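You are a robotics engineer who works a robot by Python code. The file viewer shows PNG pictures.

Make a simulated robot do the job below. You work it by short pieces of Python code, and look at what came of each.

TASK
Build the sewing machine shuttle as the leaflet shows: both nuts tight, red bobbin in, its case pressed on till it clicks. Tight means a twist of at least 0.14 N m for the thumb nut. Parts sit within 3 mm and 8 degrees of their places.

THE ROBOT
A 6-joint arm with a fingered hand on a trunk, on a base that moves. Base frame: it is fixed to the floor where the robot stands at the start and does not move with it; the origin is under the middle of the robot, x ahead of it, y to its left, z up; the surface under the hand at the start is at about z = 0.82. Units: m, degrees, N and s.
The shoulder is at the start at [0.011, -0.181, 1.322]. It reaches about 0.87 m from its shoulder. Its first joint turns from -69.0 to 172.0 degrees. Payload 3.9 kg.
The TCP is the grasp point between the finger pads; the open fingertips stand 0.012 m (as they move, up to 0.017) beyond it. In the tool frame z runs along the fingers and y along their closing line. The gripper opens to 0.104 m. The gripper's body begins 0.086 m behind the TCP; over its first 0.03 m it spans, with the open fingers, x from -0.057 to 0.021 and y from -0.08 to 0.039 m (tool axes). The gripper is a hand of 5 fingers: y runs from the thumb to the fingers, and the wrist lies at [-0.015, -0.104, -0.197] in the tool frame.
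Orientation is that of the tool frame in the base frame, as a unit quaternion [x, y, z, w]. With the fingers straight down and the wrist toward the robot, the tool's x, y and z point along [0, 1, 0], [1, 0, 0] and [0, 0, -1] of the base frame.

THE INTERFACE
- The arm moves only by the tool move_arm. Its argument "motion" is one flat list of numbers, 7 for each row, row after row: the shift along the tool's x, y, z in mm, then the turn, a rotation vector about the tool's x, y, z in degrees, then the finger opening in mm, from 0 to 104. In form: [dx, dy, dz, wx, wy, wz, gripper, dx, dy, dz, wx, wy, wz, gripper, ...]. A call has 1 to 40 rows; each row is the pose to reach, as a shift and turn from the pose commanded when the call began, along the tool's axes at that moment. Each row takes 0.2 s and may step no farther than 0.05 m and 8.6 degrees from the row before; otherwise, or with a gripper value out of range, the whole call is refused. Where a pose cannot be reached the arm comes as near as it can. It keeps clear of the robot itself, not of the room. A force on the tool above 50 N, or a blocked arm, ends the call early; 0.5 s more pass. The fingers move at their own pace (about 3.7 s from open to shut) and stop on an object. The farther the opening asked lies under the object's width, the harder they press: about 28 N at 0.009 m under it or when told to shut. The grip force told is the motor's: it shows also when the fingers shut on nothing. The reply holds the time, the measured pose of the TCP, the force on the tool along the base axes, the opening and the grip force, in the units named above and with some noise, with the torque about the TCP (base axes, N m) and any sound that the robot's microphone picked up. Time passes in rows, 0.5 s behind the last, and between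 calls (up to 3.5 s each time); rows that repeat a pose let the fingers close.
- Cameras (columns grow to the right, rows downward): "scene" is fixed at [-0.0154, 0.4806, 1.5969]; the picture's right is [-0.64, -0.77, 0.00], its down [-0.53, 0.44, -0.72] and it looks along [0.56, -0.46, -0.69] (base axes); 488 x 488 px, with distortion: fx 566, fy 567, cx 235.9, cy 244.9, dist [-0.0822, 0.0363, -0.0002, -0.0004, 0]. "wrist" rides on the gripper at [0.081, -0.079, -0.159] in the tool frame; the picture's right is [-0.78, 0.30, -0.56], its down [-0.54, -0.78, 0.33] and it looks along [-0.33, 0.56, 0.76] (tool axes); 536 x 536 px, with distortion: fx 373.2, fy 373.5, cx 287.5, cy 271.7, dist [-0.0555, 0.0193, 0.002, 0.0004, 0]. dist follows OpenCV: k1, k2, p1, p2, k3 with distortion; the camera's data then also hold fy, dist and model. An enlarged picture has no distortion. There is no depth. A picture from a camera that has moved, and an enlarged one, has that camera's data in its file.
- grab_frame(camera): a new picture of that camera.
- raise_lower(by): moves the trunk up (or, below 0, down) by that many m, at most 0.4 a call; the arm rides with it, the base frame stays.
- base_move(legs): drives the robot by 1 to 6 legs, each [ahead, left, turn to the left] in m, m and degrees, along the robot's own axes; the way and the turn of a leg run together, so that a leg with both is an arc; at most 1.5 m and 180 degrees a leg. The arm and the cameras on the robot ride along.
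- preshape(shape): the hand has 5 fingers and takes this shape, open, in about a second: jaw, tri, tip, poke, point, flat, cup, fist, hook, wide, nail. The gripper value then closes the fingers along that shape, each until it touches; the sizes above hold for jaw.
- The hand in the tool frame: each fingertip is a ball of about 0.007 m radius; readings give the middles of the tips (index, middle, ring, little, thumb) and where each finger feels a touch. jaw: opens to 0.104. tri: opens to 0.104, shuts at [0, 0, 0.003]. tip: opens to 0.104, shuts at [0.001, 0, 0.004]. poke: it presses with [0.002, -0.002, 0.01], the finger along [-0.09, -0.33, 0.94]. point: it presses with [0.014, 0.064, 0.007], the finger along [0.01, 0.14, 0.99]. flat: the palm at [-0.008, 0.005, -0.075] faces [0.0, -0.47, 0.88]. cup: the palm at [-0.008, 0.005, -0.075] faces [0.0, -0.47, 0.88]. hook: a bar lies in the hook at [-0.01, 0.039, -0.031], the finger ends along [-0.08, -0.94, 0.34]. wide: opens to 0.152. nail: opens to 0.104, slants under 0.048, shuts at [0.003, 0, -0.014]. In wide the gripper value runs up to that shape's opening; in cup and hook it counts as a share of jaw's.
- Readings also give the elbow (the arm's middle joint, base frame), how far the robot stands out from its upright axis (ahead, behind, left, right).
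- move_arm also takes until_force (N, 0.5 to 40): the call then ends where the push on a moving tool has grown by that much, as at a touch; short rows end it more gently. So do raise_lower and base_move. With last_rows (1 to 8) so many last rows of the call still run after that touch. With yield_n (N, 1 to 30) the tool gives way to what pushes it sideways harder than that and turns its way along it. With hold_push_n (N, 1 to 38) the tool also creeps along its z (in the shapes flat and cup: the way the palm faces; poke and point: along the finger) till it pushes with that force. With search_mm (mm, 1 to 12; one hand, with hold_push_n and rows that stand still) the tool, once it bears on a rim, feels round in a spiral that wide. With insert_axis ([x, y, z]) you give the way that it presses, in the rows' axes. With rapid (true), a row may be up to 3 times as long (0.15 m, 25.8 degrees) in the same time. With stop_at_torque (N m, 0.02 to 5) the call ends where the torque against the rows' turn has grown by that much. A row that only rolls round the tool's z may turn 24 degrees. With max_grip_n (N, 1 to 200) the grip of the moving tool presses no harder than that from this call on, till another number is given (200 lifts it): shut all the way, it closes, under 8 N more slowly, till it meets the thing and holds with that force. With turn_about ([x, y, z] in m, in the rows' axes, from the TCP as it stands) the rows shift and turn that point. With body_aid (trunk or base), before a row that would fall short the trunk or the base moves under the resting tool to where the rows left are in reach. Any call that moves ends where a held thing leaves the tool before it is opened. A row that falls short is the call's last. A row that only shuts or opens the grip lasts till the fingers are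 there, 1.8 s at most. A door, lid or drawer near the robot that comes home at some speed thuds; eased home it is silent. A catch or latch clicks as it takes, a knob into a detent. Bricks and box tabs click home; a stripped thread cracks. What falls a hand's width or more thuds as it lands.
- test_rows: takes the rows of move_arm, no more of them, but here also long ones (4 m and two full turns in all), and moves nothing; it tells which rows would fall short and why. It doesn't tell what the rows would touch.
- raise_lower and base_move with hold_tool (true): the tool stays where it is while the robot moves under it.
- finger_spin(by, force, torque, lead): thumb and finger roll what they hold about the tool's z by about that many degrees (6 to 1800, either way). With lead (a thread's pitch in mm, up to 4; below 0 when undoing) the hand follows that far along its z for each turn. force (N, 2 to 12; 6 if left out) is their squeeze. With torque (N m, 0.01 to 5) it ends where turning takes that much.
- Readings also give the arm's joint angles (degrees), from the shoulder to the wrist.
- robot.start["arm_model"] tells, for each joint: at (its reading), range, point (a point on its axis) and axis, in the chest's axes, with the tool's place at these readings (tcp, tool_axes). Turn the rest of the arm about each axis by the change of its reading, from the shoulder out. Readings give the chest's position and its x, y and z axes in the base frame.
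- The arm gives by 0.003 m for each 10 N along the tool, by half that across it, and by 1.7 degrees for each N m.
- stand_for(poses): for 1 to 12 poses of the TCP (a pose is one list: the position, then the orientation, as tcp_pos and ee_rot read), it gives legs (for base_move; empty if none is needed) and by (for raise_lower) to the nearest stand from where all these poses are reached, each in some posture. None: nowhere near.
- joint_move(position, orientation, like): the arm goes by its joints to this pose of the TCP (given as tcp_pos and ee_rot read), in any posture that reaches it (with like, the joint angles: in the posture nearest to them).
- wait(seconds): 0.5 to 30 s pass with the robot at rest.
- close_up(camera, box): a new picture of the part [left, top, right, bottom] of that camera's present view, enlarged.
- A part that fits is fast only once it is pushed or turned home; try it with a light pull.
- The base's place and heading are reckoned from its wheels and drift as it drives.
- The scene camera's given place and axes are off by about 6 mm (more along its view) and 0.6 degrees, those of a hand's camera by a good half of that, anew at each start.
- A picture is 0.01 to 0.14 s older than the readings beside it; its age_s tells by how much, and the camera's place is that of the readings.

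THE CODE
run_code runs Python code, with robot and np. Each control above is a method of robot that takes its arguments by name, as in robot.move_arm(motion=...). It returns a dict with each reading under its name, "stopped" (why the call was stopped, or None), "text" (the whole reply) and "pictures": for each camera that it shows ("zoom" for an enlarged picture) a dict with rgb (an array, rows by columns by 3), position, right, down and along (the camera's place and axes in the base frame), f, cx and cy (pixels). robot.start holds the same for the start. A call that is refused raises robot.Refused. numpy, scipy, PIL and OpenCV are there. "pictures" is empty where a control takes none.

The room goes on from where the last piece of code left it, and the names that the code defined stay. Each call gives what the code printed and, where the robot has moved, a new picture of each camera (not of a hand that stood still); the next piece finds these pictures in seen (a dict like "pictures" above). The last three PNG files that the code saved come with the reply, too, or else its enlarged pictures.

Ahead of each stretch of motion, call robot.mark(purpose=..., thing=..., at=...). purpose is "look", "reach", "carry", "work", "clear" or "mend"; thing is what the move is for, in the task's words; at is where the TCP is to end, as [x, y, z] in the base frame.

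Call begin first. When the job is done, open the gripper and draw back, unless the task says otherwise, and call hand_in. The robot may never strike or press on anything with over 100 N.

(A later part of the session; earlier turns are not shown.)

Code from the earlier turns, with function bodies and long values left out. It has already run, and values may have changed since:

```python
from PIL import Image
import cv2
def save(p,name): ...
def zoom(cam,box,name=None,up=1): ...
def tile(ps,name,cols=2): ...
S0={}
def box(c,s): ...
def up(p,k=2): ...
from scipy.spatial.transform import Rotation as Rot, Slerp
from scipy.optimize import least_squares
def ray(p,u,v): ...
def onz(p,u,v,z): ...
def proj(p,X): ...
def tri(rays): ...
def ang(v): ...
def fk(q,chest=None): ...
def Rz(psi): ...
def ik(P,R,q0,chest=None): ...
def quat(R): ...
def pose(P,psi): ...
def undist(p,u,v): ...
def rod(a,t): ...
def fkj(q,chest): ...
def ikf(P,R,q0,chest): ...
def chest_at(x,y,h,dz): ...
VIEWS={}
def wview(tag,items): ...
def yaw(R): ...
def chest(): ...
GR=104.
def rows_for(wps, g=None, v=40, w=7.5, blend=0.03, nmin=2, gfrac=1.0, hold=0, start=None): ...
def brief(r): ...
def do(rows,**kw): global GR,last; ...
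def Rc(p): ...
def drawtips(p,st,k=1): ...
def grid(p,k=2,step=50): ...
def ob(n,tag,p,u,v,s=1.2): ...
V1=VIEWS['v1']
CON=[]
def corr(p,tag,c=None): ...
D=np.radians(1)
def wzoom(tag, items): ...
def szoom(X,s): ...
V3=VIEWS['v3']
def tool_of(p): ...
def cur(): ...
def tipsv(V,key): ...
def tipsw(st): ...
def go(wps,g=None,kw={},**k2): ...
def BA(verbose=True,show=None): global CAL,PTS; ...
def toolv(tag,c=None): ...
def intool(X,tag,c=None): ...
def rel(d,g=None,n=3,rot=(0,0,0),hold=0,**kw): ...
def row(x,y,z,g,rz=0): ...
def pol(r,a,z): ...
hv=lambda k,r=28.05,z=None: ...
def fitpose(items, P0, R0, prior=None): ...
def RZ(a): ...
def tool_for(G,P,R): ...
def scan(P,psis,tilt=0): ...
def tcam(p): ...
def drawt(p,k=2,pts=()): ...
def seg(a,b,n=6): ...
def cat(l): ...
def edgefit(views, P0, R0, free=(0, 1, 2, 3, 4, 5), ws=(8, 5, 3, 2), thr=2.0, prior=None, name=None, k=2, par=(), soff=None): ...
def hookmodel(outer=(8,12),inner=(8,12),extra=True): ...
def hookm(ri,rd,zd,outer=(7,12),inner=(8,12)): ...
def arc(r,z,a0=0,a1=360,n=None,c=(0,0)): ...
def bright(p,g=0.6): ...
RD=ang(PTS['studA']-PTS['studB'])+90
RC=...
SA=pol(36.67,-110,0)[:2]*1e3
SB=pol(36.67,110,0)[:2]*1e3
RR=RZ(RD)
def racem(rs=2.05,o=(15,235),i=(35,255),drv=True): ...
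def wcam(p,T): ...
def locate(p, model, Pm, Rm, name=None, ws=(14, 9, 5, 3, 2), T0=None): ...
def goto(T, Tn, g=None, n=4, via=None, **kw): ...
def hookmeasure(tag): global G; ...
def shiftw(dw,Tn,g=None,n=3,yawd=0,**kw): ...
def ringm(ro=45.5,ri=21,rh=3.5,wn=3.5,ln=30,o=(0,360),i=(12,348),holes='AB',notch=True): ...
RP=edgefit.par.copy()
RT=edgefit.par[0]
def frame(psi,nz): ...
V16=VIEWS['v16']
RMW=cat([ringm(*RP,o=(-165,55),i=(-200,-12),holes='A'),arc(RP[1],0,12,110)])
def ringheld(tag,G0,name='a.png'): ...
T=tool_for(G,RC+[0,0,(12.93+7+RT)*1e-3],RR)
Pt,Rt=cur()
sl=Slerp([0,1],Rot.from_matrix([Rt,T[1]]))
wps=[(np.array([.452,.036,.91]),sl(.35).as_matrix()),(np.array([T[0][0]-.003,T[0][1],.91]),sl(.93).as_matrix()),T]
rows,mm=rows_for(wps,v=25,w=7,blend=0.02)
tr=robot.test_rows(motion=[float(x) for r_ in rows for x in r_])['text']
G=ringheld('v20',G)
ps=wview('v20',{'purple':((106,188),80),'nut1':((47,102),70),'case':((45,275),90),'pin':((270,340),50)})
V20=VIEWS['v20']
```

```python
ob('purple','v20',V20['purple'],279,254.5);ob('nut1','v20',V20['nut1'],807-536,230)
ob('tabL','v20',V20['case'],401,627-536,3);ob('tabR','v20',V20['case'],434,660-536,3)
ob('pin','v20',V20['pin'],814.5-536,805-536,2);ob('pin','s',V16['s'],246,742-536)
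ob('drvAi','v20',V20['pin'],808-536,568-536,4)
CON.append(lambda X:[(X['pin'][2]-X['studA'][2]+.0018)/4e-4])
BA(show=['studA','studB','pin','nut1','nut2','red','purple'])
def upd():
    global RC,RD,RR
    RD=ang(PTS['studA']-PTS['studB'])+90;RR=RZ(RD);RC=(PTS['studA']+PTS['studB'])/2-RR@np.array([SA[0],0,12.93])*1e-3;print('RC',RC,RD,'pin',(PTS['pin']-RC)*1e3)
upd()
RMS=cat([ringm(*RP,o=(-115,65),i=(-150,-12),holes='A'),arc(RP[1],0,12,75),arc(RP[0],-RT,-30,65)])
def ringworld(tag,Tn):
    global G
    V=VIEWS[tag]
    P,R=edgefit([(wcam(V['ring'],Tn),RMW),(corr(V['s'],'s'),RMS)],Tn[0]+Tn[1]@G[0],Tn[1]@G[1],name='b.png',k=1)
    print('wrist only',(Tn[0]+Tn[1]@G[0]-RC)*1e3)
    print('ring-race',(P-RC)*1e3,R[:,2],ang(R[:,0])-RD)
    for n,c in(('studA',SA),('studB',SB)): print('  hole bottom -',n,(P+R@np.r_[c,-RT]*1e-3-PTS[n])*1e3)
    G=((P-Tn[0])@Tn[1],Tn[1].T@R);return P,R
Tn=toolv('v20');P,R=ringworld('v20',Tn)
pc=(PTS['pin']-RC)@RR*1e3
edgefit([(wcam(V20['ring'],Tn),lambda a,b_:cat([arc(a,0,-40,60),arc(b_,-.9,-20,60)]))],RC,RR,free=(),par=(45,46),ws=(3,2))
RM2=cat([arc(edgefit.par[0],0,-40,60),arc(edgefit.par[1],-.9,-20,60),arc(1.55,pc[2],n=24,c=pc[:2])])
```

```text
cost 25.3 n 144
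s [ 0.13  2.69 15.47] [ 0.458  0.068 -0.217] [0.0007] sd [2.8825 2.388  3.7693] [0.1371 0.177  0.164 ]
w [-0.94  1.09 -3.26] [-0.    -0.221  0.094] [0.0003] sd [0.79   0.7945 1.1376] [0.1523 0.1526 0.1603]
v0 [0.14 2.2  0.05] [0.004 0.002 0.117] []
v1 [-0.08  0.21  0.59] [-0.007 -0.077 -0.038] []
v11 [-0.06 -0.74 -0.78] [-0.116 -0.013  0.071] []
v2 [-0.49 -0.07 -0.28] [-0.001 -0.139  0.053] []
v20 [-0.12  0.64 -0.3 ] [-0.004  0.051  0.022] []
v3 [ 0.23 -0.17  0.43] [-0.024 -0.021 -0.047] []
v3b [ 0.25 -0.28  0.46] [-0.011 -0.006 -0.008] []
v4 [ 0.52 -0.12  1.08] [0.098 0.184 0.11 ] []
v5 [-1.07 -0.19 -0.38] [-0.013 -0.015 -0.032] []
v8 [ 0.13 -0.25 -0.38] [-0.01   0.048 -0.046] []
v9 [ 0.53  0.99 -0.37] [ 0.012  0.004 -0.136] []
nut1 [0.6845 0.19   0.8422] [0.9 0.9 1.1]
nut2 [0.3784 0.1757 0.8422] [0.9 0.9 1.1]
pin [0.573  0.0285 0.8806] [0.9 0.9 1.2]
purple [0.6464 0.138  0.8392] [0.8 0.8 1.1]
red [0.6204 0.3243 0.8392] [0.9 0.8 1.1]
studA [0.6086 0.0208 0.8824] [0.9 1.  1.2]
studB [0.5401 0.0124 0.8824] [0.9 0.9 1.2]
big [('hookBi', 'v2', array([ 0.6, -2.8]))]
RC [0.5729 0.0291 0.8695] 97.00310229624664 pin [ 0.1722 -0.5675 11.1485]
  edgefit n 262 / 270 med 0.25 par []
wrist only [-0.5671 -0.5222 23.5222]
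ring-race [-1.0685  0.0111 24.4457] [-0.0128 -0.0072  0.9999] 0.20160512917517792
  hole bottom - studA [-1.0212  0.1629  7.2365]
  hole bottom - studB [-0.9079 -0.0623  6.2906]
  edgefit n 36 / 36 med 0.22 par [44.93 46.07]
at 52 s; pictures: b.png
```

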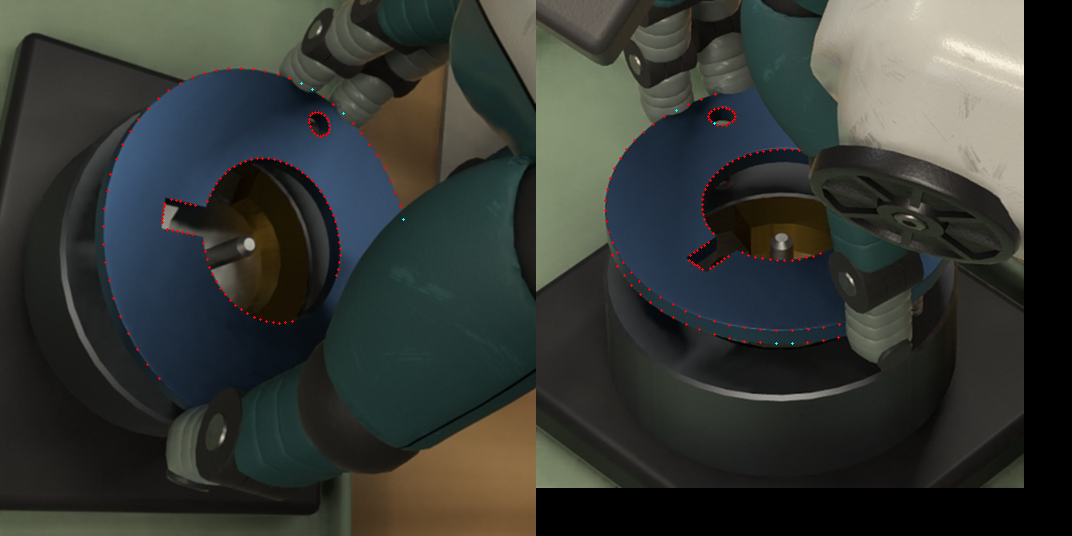

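```python
shiftw([0.9,0,-5.6],Tn,n=3,until_force=3)
def ringmeasure(tag):
    global G
    G=ringheld(tag,G,name=None);V=VIEWS[tag];V['s']=szoom(RC+[0,0,.008],66)
    ps=wzoom(tag,{'purple':(PTS['purple'],80),'nut1':(PTS['nut1'],70)})
    Pt,Rt=cur();P0=(RC-Pt)@Rt;R0=Rt.T@RR
    c1=(PTS['purple']-RC)@RR*1e3;c2=(PTS['nut1']-RC)@RR*1e3
    P,R=edgefit([(tcam(V['ring']),lambda a,b_:RM2),(tcam(ps[0]),lambda a,b_:arc(a,c1[2],n=12,c=c1[:2])),(tcam(ps[1]),lambda a,b_:arc(b_,c2[2],n=12,c=c2[:2]))],P0,R0,ws=(14,9,5,3,2),par=(3.5,3.4),name='a.png',k=1,prior=lambda P,R:np.r_[(P-P0)/4e-3,Rot.from_matrix(R@R0.T).as_rotvec()/D/.3])
    R2=RR@R.T;Tn=(RC-R2@P,R2);print('  tool fix',((Tn[0]-Pt)*1e3).round(2))
    return (Tn,)+ringworld(tag,Tn)
Tn,P,R=ringmeasure('v21')
```

```text
t 52.6 stop: None tcp [0.5745, 0.0297, 0.8908] yaw -10.5 z [ 0.006 -0.008 -1.   ] F [-0.1, -0.4, -1.9] T [0.0, -0.02, -0.03] grip 0.0838 12.4
   fingertips: [[0.009, 0.0487, 0.004], [-0.0091, 0.049, 0.0049], [-0.0251, -0.005, -0.066], [-0.0369, -0.0047, -0.0699], [-0.0002, -0.0514, 0.0032]] | touch: [[0.0072, 0.0447, 0.0035], [-0.0097, 0.0435, 0.0036], -, -, [0.0, -0.0461, 0.0023]] | joint angles: [3.0, 26.5, 0.0, 99.7, 0.0, -75.0, 46.2] | joints allow a turn about the tool's z of: [90.0, -160.0] | chest position: [-0.0551, 0.1621, 1.3224]
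   cam-tcp [0.5735 0.0292 0.89  ] yaw -10.60 z [ 0.0101 -0.0056 -0.9999]
  edgefit n 134 / 138 med 0.22 par []
ring in tool [ 0.65 -0.41  2.3 ] [-0.0127 -0.0043 -0.9999] -17.97
cam in tool [ 0.081 -0.079 -0.159]
  edgefit n 88 / 84 med 0.21 par [3.53 3.33]
  tool fix [-0.23 -0.04 -0.35]
  edgefit n 265 / 270 med 0.31 par []
wrist only [ 0.0947  0.7415 17.8467]
ring-race [-0.441   1.295  19.1096] [-0.0127 -0.0127  0.9998] 0.2594518038907694
  hole bottom - studA [-0.3864  1.5066  1.8498]
  hole bottom - studB [-0.2645  1.218   0.8678]
at 53 s; pictures: scene, wrist, a.png, b.png
```

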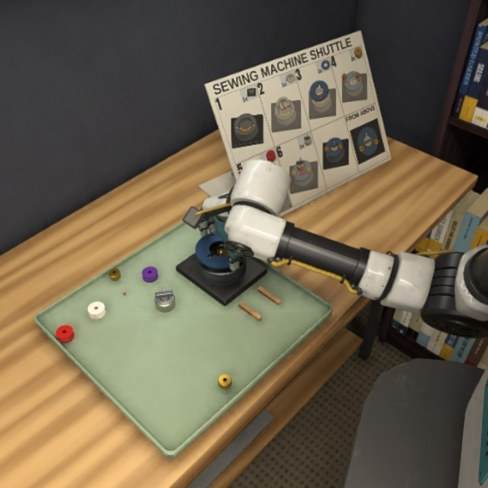

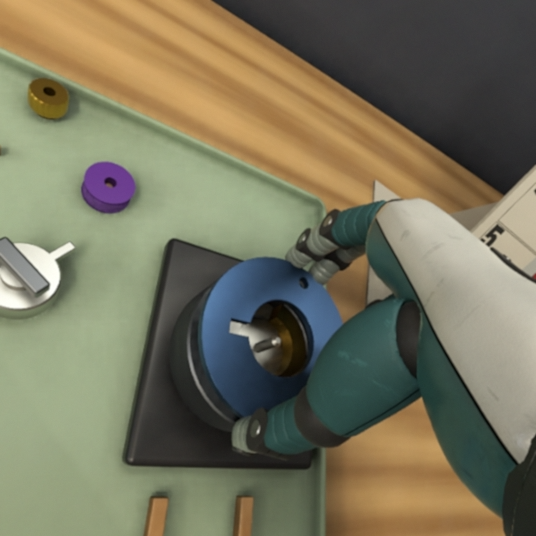

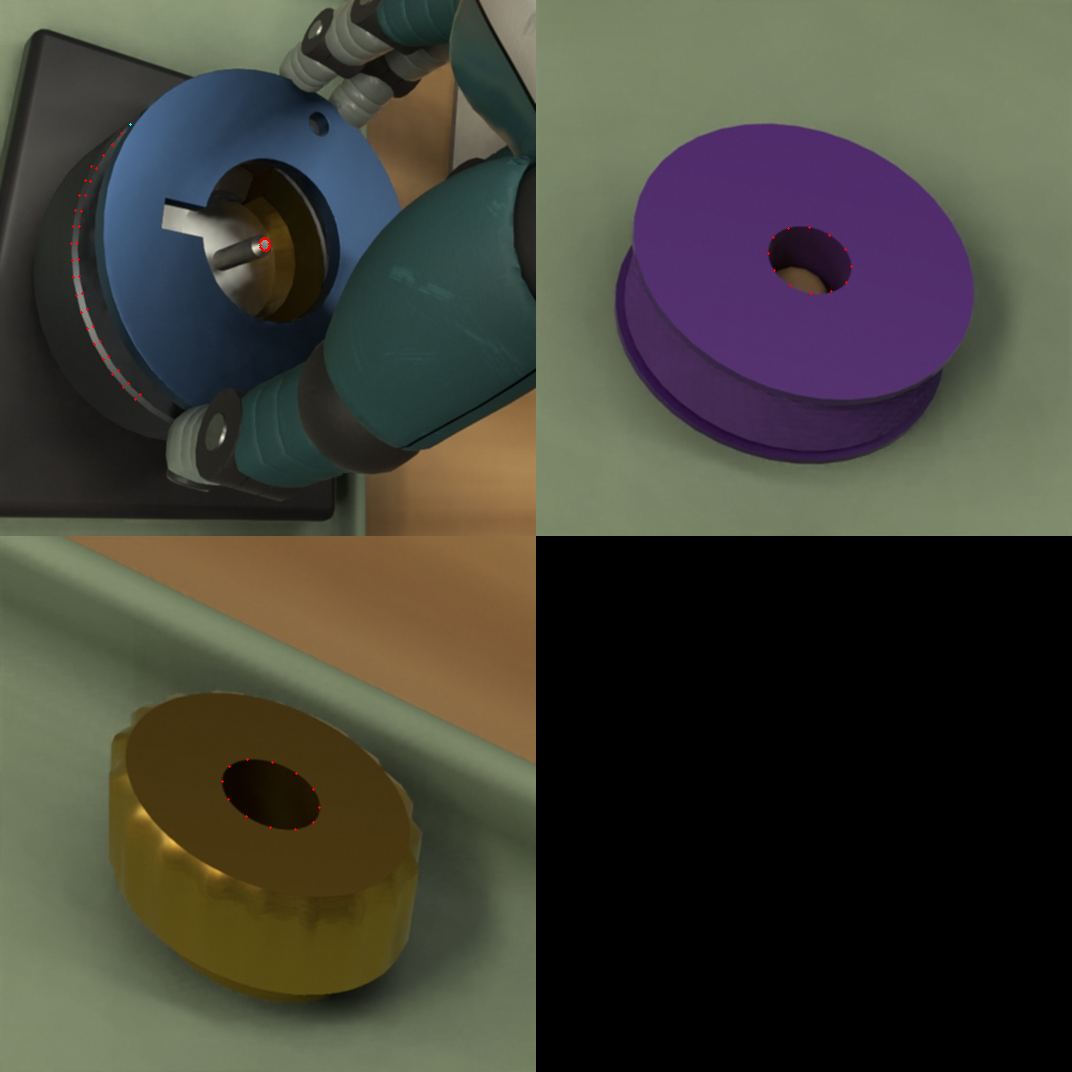

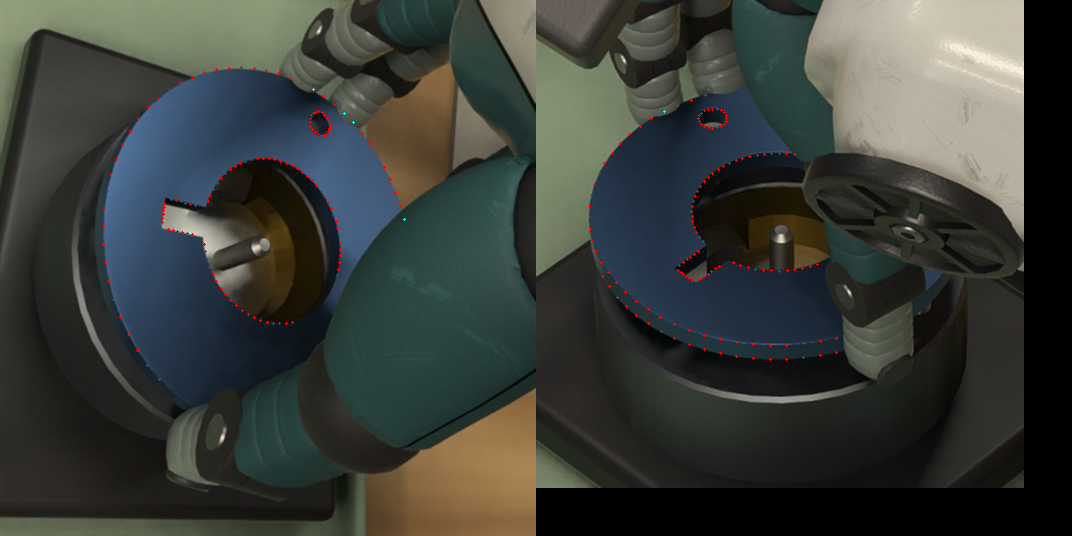

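```python
def pathw(ds,Tn,g=None,**kw):
    g=GR if g is None else g
    r=do([row(*(np.array(d,float)@Tn[1]),g) for d in ds],**kw);print('   cam-tcp',cur()[0]);return r
pathw([(0.2,-.7,-1.2),(0.2,-1.1,-2.4),(0.2,-1.1,-4),(0.2,-1.1,-6.5),(0.2,-1.1,-9),(0.2,-1.1,-11),(0.2,-1.1,-12.7),(0.2,-1.1,-14)],Tn,until_force=3.5)
G=ringheld('v22',G);s=szoom(RC+[0,0,.008],66);Image.fromarray(up(s)).save('b.png')
```

```text
t 54.6 stop: None tcp [0.5724, 0.027, 0.8787] yaw -10.5 z [ 0.006 -0.008 -1.   ] F [0.8, -0.5, -1.3] T [0.02, 0.07, -0.01] grip 0.0837 12.0
   fingertips: [[0.0097, 0.0497, 0.0035], [-0.0091, 0.049, 0.0049], [-0.0251, -0.005, -0.066], [-0.0369, -0.0047, -0.0699], [-0.0002, -0.0514, 0.0032]] | touch: [[0.0066, 0.045, 0.0045], [-0.009, 0.0437, 0.0038], -, -, [0.0005, -0.0461, 0.0023]] | joint angles: [2.4, 25.9, 0.0, 98.0, -0.8, -72.8, 46.4] | joints allow a turn about the tool's z of: [110.0, -150.0] | chest position: [-0.0552, 0.162, 1.3224]
   cam-tcp [0.5731 0.0286 0.8772]
  edgefit n 133 / 138 med 0.21 par []
ring in tool [ 0.74 -0.31  2.16] [-0.0077 -0.0008 -1.    ] -17.91
at 55 s; pictures: scene, wrist, a.png, b.png
```

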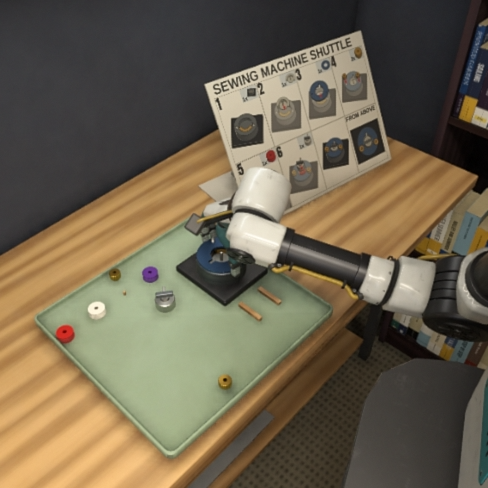

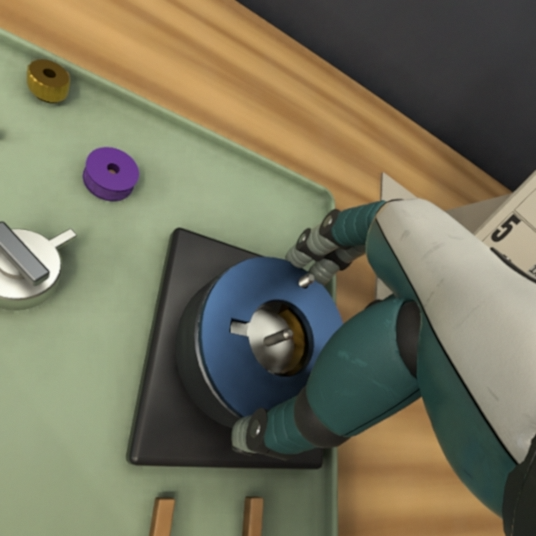

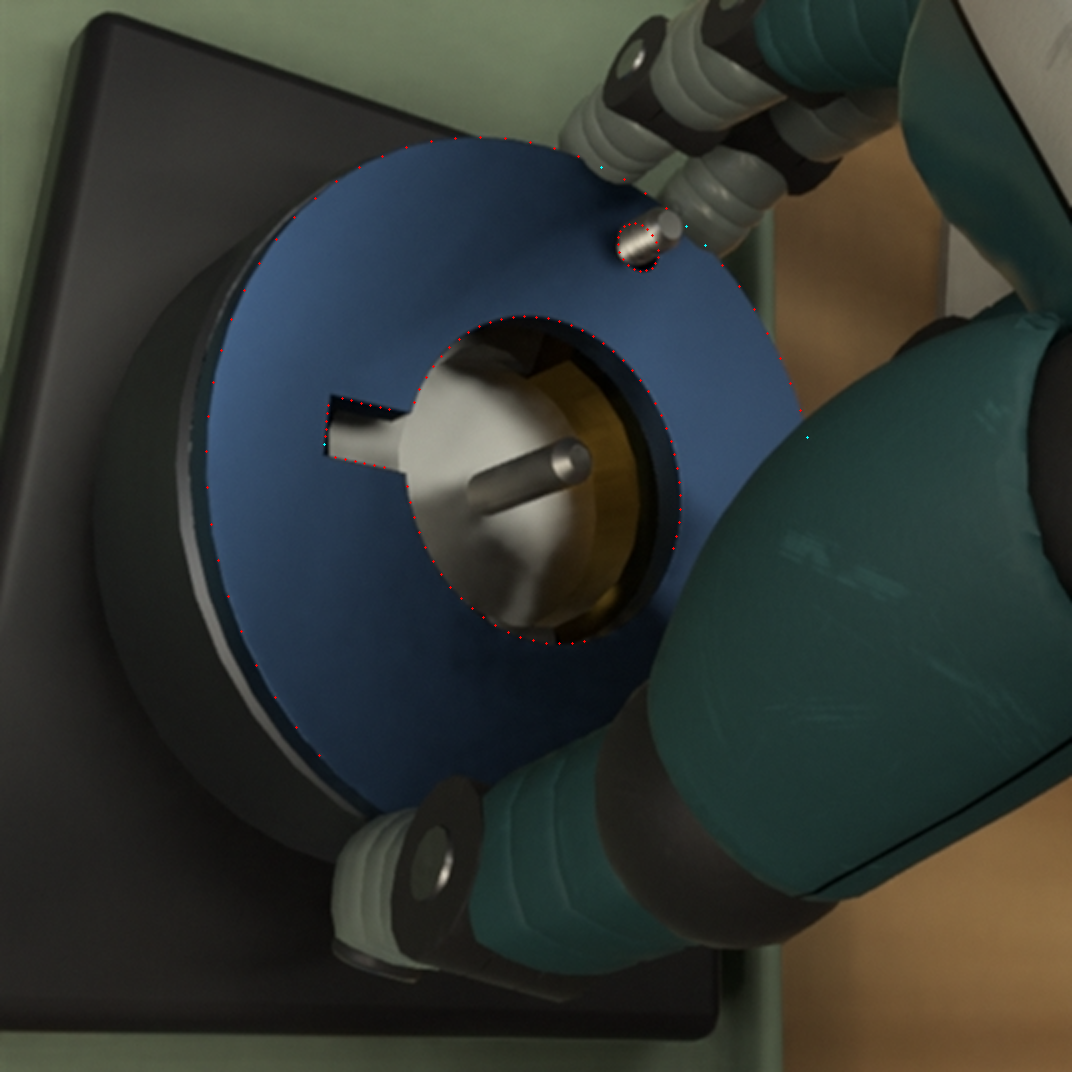

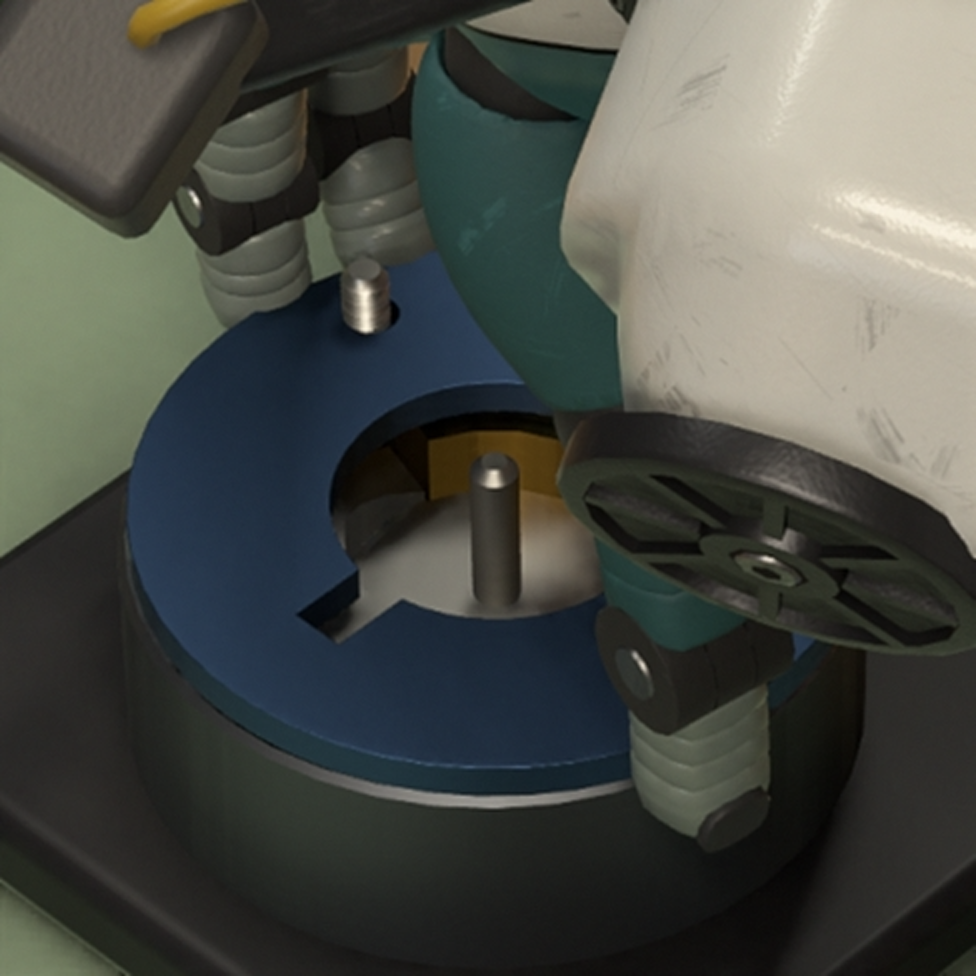

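```python
# tray rim near nut1 and the red bobbin: draw top-down views at two heights
def topdown(p,c,z,half=0.04,n=400):
    g=np.linspace(half,-half,n);X,Y=np.meshgrid(c[0]+g,c[1]+g,indexing='ij')
    uv=proj(p,np.stack([X.ravel(),Y.ravel(),0*X.ravel()+z],1)).reshape(n,n,2).astype(np.float32)
    im=cv2.remap(np.asarray(p['rgb']).astype(np.uint8),uv[...,0],uv[...,1],cv2.INTER_LINEAR)
    for r_ in (10,20,30): cv2.circle(im,(n//2,n//2),int(r_*1e-3/half*n/2),(255,255,0),1)
    return im
tile([topdown(corr(S0['nut1'],'s'),PTS['nut1'],.832),topdown(corr(V20['nut1'],'v20'),PTS['nut1'],.832),topdown(corr(V1['nut1'],'v1'),PTS['nut1'],.832),
      topdown(corr(S0['red'],'s'),PTS['red'],.832),topdown(corr(V3['red'],'v3'),PTS['red'],.832),topdown(corr(V1['red'],'v1'),PTS['red'],.832)],'a.png',3)
for o in scan([.6845,.19,.84],[30,45,60,70,80,90]): print('nut1',o)
for o in scan([.378,.176,.84],[0,30,45,60,75,90]): print('nut2',o)
for o in scan([.62,.324,.838],[-10,0,10,20,30,45]): print('red',o)
for o in scan([.6086,.021,.895],[0,30,60,80,97]): print('A',o)
for o in scan([.54,.012,.895],[0,30,60,80,97]): print('B',o)
```

```text
nut1 (30, 29, array([ 38.,  13.,   0.,  49.,  16., -51., -11.]))
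nut1 (45, 23, array([ 43.,  16.,   0.,  43.,  31., -54., -33.]))
nut1 (60, -99, array([ 53.,  17.,   0.,  26.,  42., -56., -58.]))
nut1 (70, -99, array([ 52.,  18.,   0.,  28.,  44., -63., -67.]))
nut1 (80, -99, array([ 63.,  18.,   0.,   8.,  46., -64., -84.]))
nut1 (90, -99, array([ 54.,  18.,   0.,  28.,  46., -78., -85.]))
nut2 (0, 6, array([-14., -17.,   0., 113., -32., -64.,  26.]))
nut2 (30, 18, array([-16.,  -5.,   0., 119.,  -4., -66.,  -2.]))
nut2 (45, 24, array([-15.,   2.,   0., 120.,  11., -69., -14.]))
nut2 (60, 24, array([-14.,   9.,   0., 120.,  25., -72., -25.]))
nut2 (75, 26, array([-11.,  15.,   0., 118.,  37., -76., -37.]))
nut2 (90, 29, array([ -7.,  18.,   0., 115.,  47., -82., -49.]))
red (-10, 15, array([ 41.,  -8.,   0.,  37., -39., -56.,  60.]))
red (0, 16, array([ 38.,  -7.,   0.,  43., -32., -53.,  46.]))
red (10, 17, array([ 37.,  -6.,   0.,  48., -24., -51.,  32.]))
red (20, 19, array([ 36.,  -4.,   0.,  51., -14., -51.,  17.]))
red (30, 20, array([ 36.,  -3.,   0.,  52.,  -4., -51.,   3.]))
red (45, 23, array([ 38.,   0.,   0.,  52.,  11., -54., -18.]))
A (0, 47, array([  7.,  31.,   0.,  93.,  12., -68.,  34.]))
A (30, 52, array([  6.,  41.,   0.,  92.,  40., -60.,   2.]))
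A (60, 48, array([ 14.,  45.,   0.,  81.,  66., -67., -39.]))
A (80, 34, array([ 24.,  42.,   0.,  68.,  71., -81., -65.]))
A (97, 22, array([ 35.,  39.,   0.,  54.,  68., -93., -86.]))
B (0, 36, array([ -8.,  36.,   0., 108.,  11., -69.,  44.]))
B (30, 37, array([-13.,  50.,   0., 107.,  38., -53.,  17.]))
B (60, 44, array([ -7.,  56.,   0., 100.,  71., -54., -27.]))
B (80, 46, array([  2.,  53.,   0.,  91.,  82., -69., -54.]))
B (97, 30, array([ 12.,  49.,   0.,  82.,  83., -85., -72.]))
at 55 s; pictures: a.png
```

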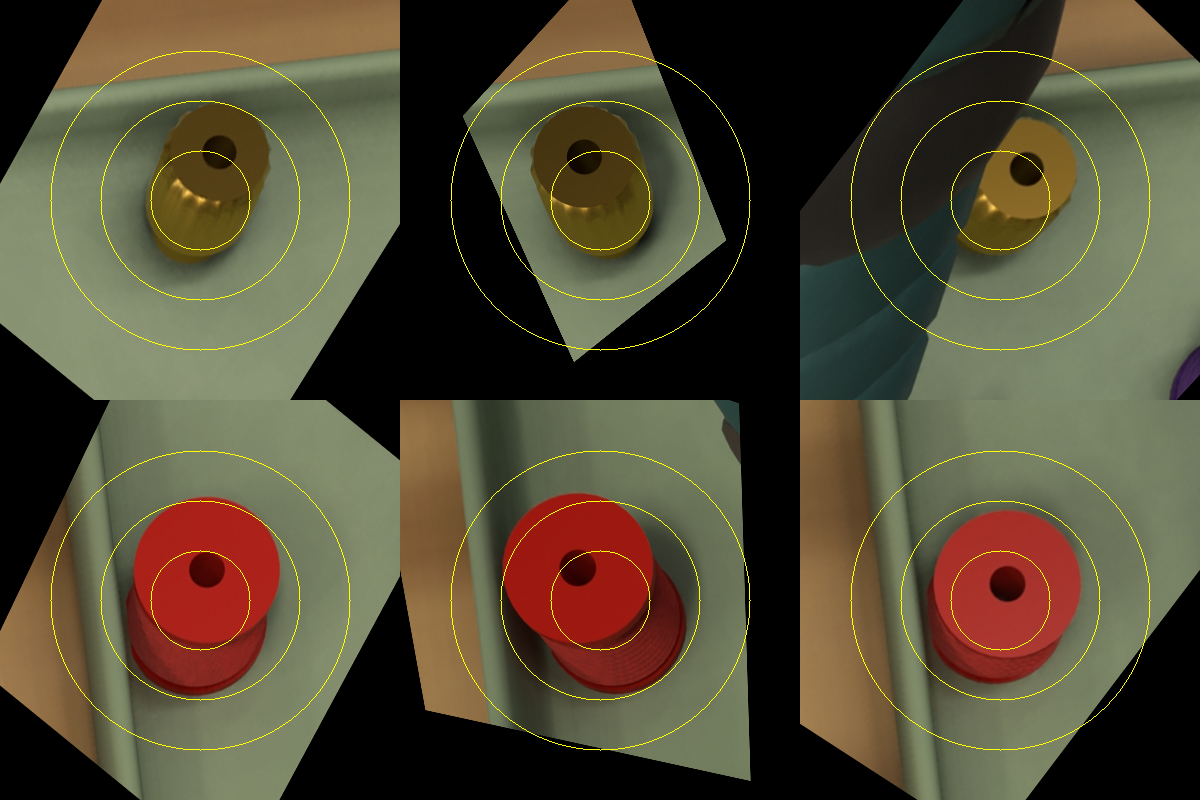

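```python
do([row(0,0,0.8,80)],until_force=4)
robot.mark(purpose='clear',thing='blue race ring',at=[0.573,0.029,0.908])
do([row(0,0,0,104),row(0,0,-6,104),row(0,0,-20,104),row(0,0,-32,104)])
robot.mark(purpose='reach',thing='thumb nut',at=[0.6845,0.19,0.84])
last=robot.preshape(shape='tip');GR=104;brief(last)
ps=wview('v23',{'race':((255,350),230)});Image.fromarray(up(ps[0])).save('a.png')
s=szoom(RC+[0,0,.008],66);Image.fromarray(up(s)).save('b.png')
```

```text
t 54.9 stop: None tcp [0.5724, 0.0271, 0.8787] yaw -10.5 z [ 0.006 -0.008 -1.   ] F [-0.4, -0.4, -1.2] T [-0.02, 0.05, 0.02] grip 0.0837 11.9
   fingertips: [[0.0097, 0.0497, 0.0035], [-0.0091, 0.049, 0.0049], [-0.0251, -0.005, -0.066], [-0.0369, -0.0047, -0.0699], [-0.0002, -0.0514, 0.0032]] | touch: [[0.0068, 0.0448, 0.004], [-0.0082, 0.0438, 0.0039], -, -, [-0.0004, -0.0458, 0.0017]] | joint angles: [2.5, 25.9, 0.0, 98.0, -0.7, -72.8, 46.3] | joints allow a turn about the tool's z of: [110.0, -150.0] | chest position: [-0.0552, 0.162, 1.3224]
t 56.7 stop: None tcp [0.5728, 0.0282, 0.9101] yaw -10.5 z [ 0.006 -0.008 -1.   ] F [-0.6, -0.4, -0.1] T [0.03, 0.02, 0.0] grip 0.0955 0.0
   fingertips: [[0.0088, 0.0592, 0.0028], [-0.0089, 0.0607, 0.0041], [-0.0248, -0.007, -0.0556], [-0.0368, -0.0089, -0.0609], [-0.0001, -0.0594, 0.0004]] | joint angles: [3.1, 28.2, 0.0, 102.6, 1.4, -77.9, 46.5] | joints allow a turn about the tool's z of: [80.0, -140.0] | chest position: [-0.0554, 0.162, 1.3224]
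t 57.9 stop: None tcp [0.5728, 0.0283, 0.9097] yaw -10.5 z [ 0.006 -0.008 -1.   ] F [-0.2, 0.4, 0.0] T [-0.02, -0.02, 0.05] grip 0.0979 0.1
   fingertips: [[0.0, 0.0581, 0.0032], [-0.0092, -0.0028, -0.0452], [-0.0248, -0.007, -0.0556], [-0.0368, -0.0089, -0.0609], [-0.0001, -0.0594, 0.0004]] | joint angles: [3.1, 28.1, 0.0, 102.5, 1.5, -77.9, 46.5] | chest position: [-0.0554, 0.162, 1.3224]
at 60 s; pictures: scene, wrist, a.png, b.png
```

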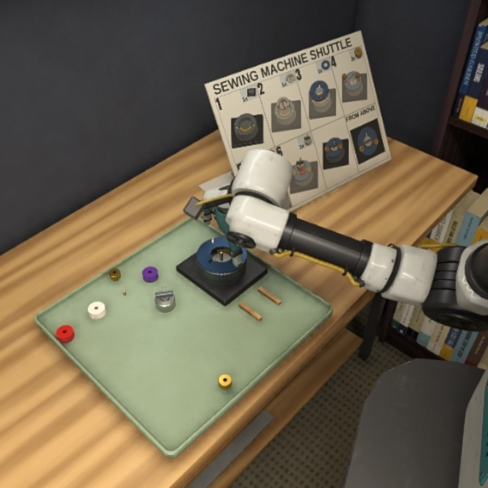

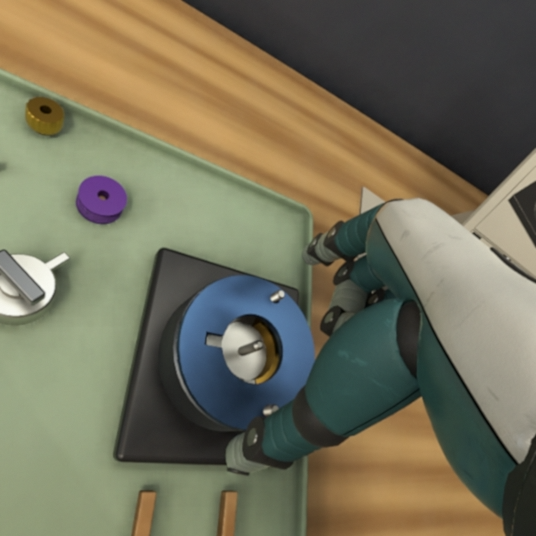

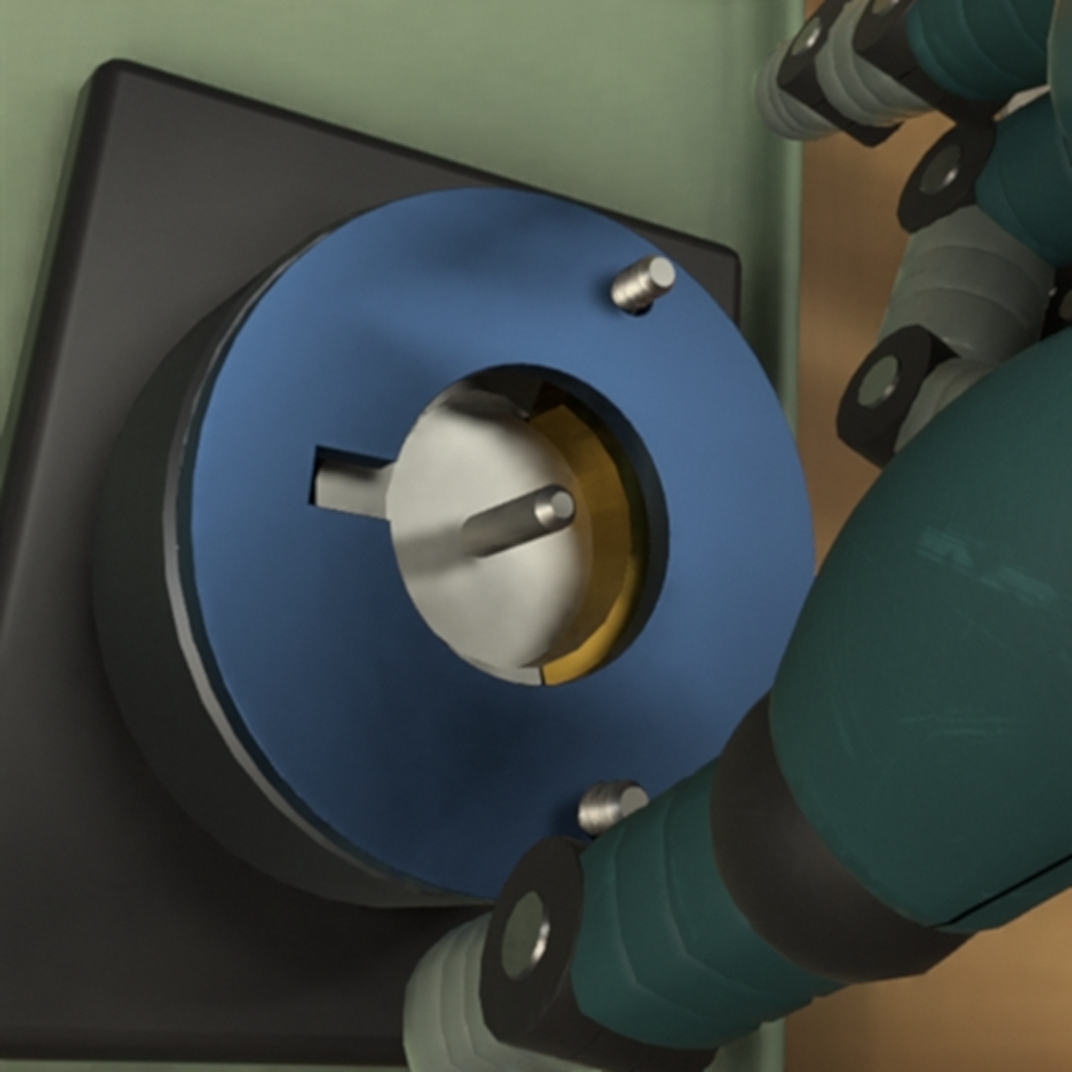

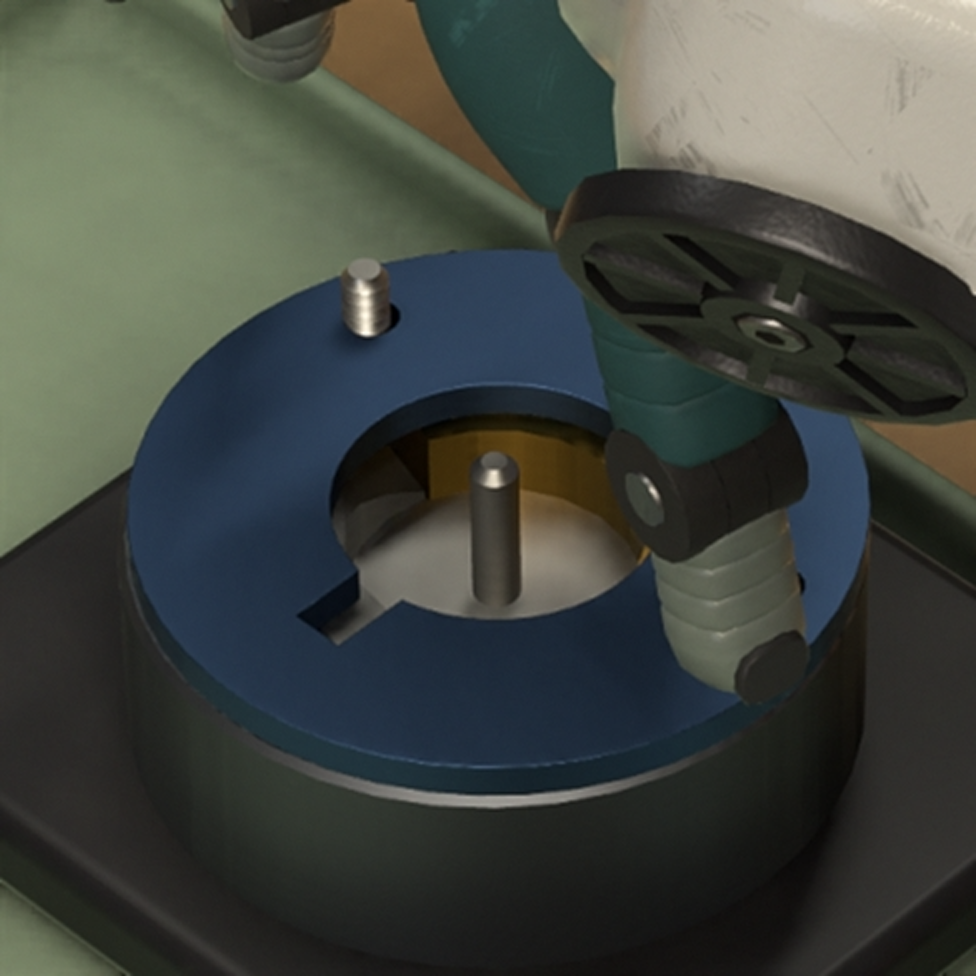

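```python
Pring,Rring=edgefit([(corr(s,'s'),cat([RMS,arc(RP[0],0,110,150)]))],RC+[0,0,RT*1e-3],RR,free=(0,1,3,4,5));print((Pring-RC)*1e3,Rring[:,2],ang(Rring[:,0])-RD)
N=PTS['nut1'];Rn=Rz(50)
Pt,Rt=cur();sl=Slerp([0,1],Rot.from_matrix([Rt,Rn]))
wps=[(np.array([.64,.125,.908]),sl(.65).as_matrix()),(N+[0,0,.02],Rn)]
go(wps,g=29,v=30)
ps=wzoom('v24',{'nut':(N,100),'purple':(PTS['purple'],90),'white':(PTS['white'],80),'peg':(PTS['peg'],60)});V24=VIEWS['v24'];V24['s']=szoom(N+[0,0,.008],50)
tile(ps,'a.png');Image.fromarray(drawtips(corr(V24['s'],'s'),last,2)).save('b.png')
```

```text
edgefit n 138 / 140 med 0.24 par []
[-0.5191 -0.9667  4.6835] [-0.0023  0.0002  1.    ] 0.14830450637835213
rows 11 margin 26.0
t 65.2 stop: None tcp [0.686, 0.1901, 0.8634] yaw 50.1 z [-0.001  0.004 -1.   ] F [-0.8, -0.3, -0.2] T [0.0, 0.0, -0.01] grip 0.0269 0.0
   fingertips: [[0.0001, 0.0209, 0.0034], [-0.009, -0.0044, -0.0469], [-0.0248, -0.007, -0.0556], [-0.0367, -0.0079, -0.0623], [0.0008, -0.0215, 0.004]] | joint angles: [41.6, 17.2, 0.0, 48.9, 33.7, -60.2, -36.3] | joints allow a turn about the tool's z of: [90.0, -10.0] | chest position: [-0.0537, 0.1634, 1.3212]
   cam-tcp [0.6851 0.1923 0.8599] err mm [ 0.5  2.3 -2.3] yaw 50.16 z [ 0.0004  0.0045 -1.    ]
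cam in tool [ 0.081 -0.079 -0.159]
at 65 s; pictures: scene, wrist, a.png, b.png
```

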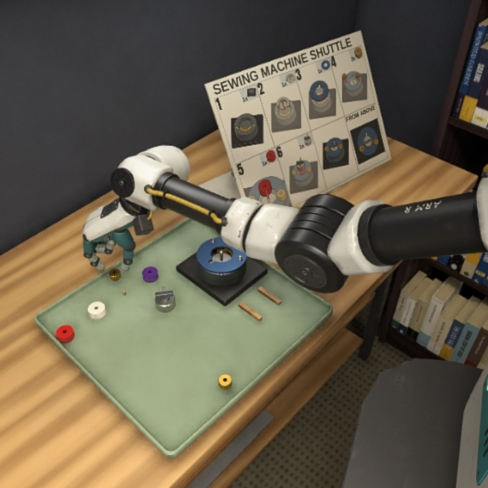

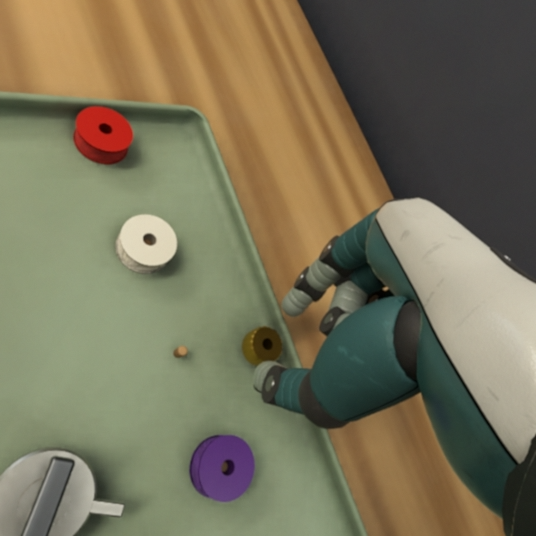

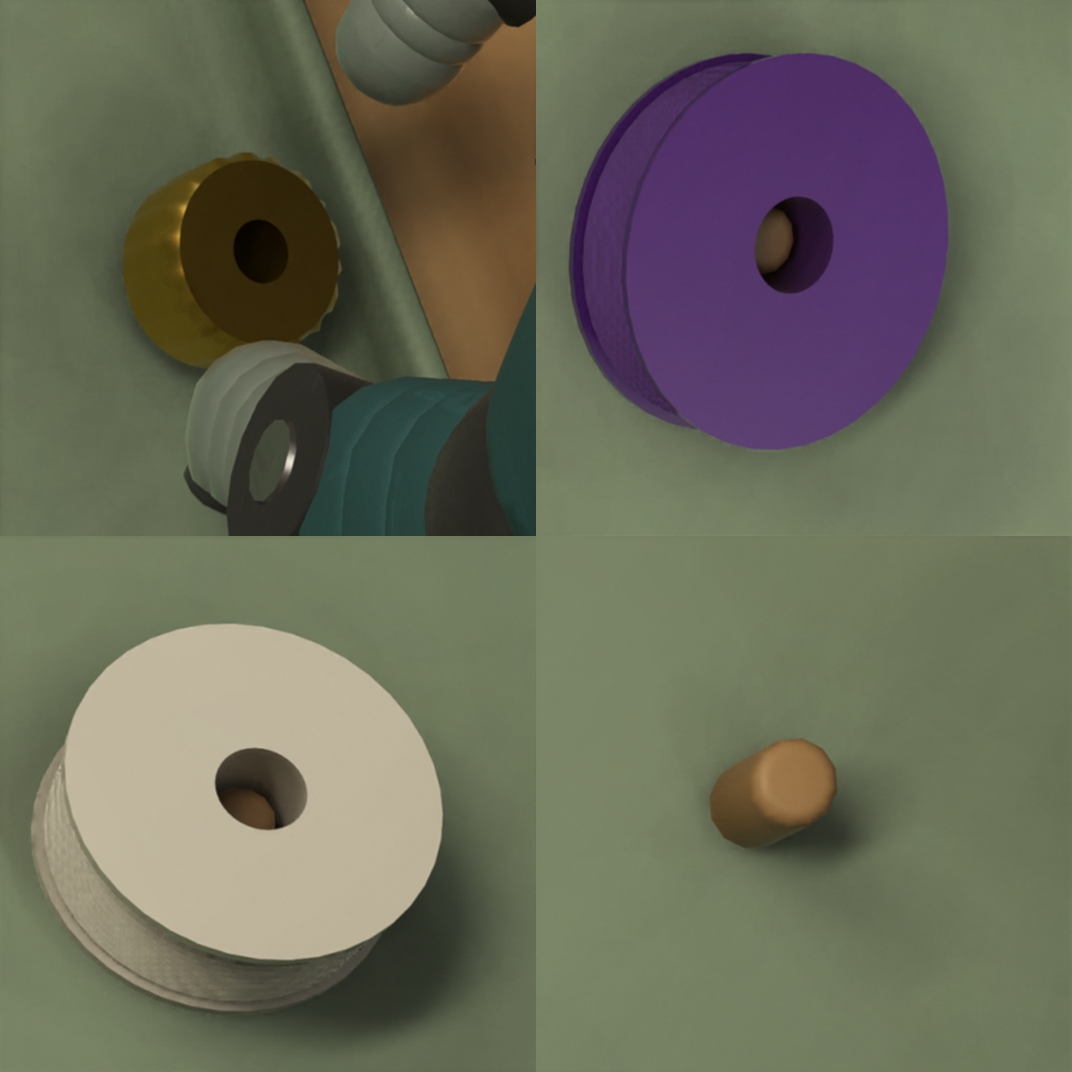

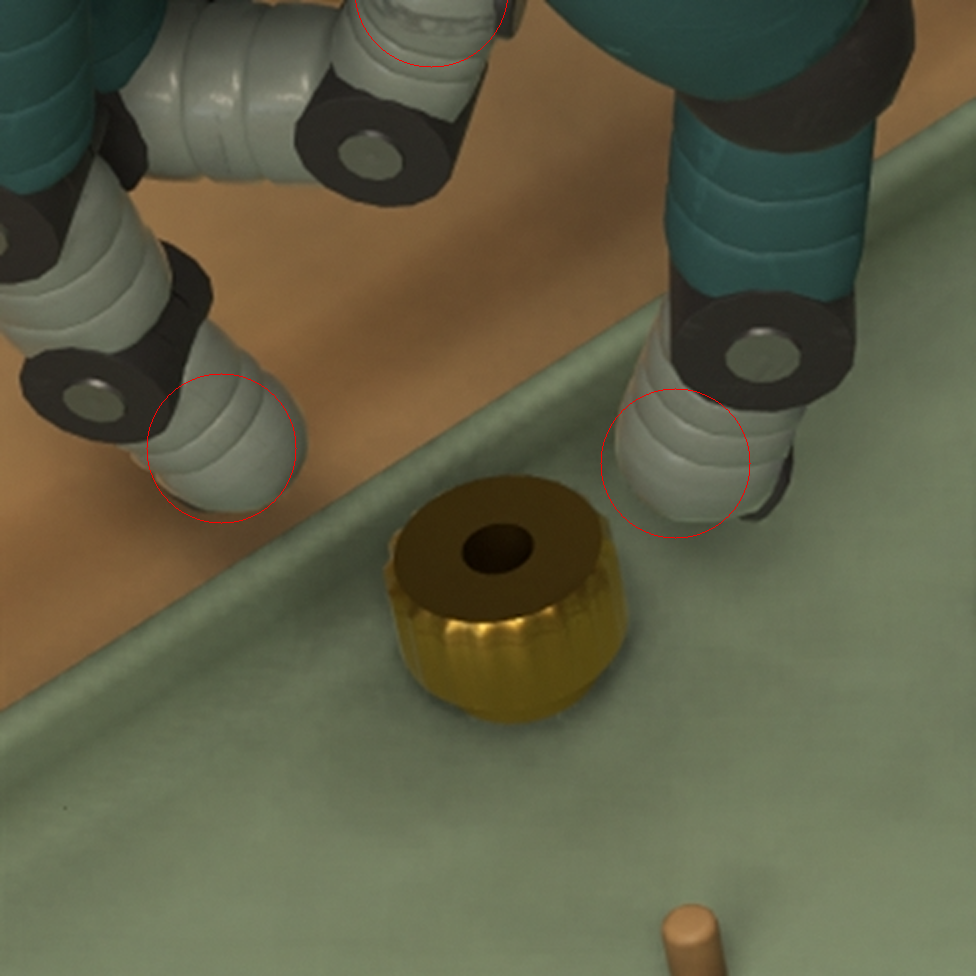

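```python
def locpts(items,T0=None):
    Pt,Rt=T0 if T0 is not None else cur()
    def T_(x): return Pt+x[:3]*1e-3,Rot.from_rotvec(x[3:]*D).as_matrix()@Rt
    def f(x): return np.concatenate([(proj(wcam(p,T_(x)),X)[0]-uv)/1.5 for p,X,uv in items]+[x[:3]/2,x[3:]/.2])
    s=least_squares(f,np.zeros(6),loss='soft_l1',f_scale=2);print('  tool fix',s.x.round(2),'res',s.fun[:-6].round(1));return T_(s.x)
Tn=locpts([(V24['nut'],N,(261,251)),(V24['purple'],PTS['purple'],(793.5-536,245)),(V24['white'],PTS['white'],(261,788.5-536)),(V24['peg'],PTS['peg'],(801-536,780-536))])
n_=(N-Tn[0])@Tn[1]*1e3;print(n_)
edgefit([(wcam(V24['nut'],Tn),lambda a,b_:cat([arc(a,0),arc(b_,0,-80,220)]))],N,np.eye(3),free=(0,1),par=(3.33,9.8));NP=edgefit.par.copy()
d=n_-[0.3,0.3,-1.6];print(d)
do([row(d[0]*.7,d[1]*.7,d[2]*.25,29),row(d[0],d[1],d[2]*.5,29),row(d[0],d[1],d[2]*.8,29),row(*d,29)],until_force=3)
p=wview('v25',{'nut':((282,342),110)})[0];Image.fromarray(drawt(p,2,[(.3,.3,-1.6)])).save('a.png')
s=szoom(N+[0,0,.004],50);Image.fromarray(up(s)).save('b.png')
```

```text
tool fix [ 0.15 -1.58  0.64 -0.09  0.01 -0.02] res [ 0.7  0.2  1.3 -0.2  1.1  0.2 -4.2 -0.1]
[ 0.0325 -1.0304 18.3067]
  edgefit n 132 / 132 med 0.02 par [3.32 9.66]
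[-0.2675 -1.3304 19.9067]
t 66.6 stop: stopped in row 4: the force on the tool changed by as much as was asked; the commanded pose now lies on the row's line, as far along as the tool got tcp [0.6854, 0.1888, 0.8522] yaw 50.0 z [ 0.002  0.006 -1.   ] F [-1.0, 0.2, 1.8] T [0.03, -0.02, 0.0] grip 0.0269 0.1
   fingertips: [[0.0001, 0.0209, 0.0034], [-0.009, -0.0044, -0.0469], [-0.0248, -0.007, -0.0556], [-0.0367, -0.0079, -0.0623], [0.0008, -0.0215, 0.004]] | touch: [[-0.0004, 0.0221, 0.0124], -, -, -, -] | joint angles: [42.0, 17.1, 0.0, 46.3, 34.4, -58.3, -37.8] | joints allow a turn about the tool's z of: [90.0, -10.0] | chest position: [-0.0538, 0.1634, 1.3212] | stopped in row 4: the force on the tool changed by as much as was asked; the commanded pose now lies on the row's line, as far along as the tool got
at 67 s; pictures: scene, wrist, a.png, b.png
```

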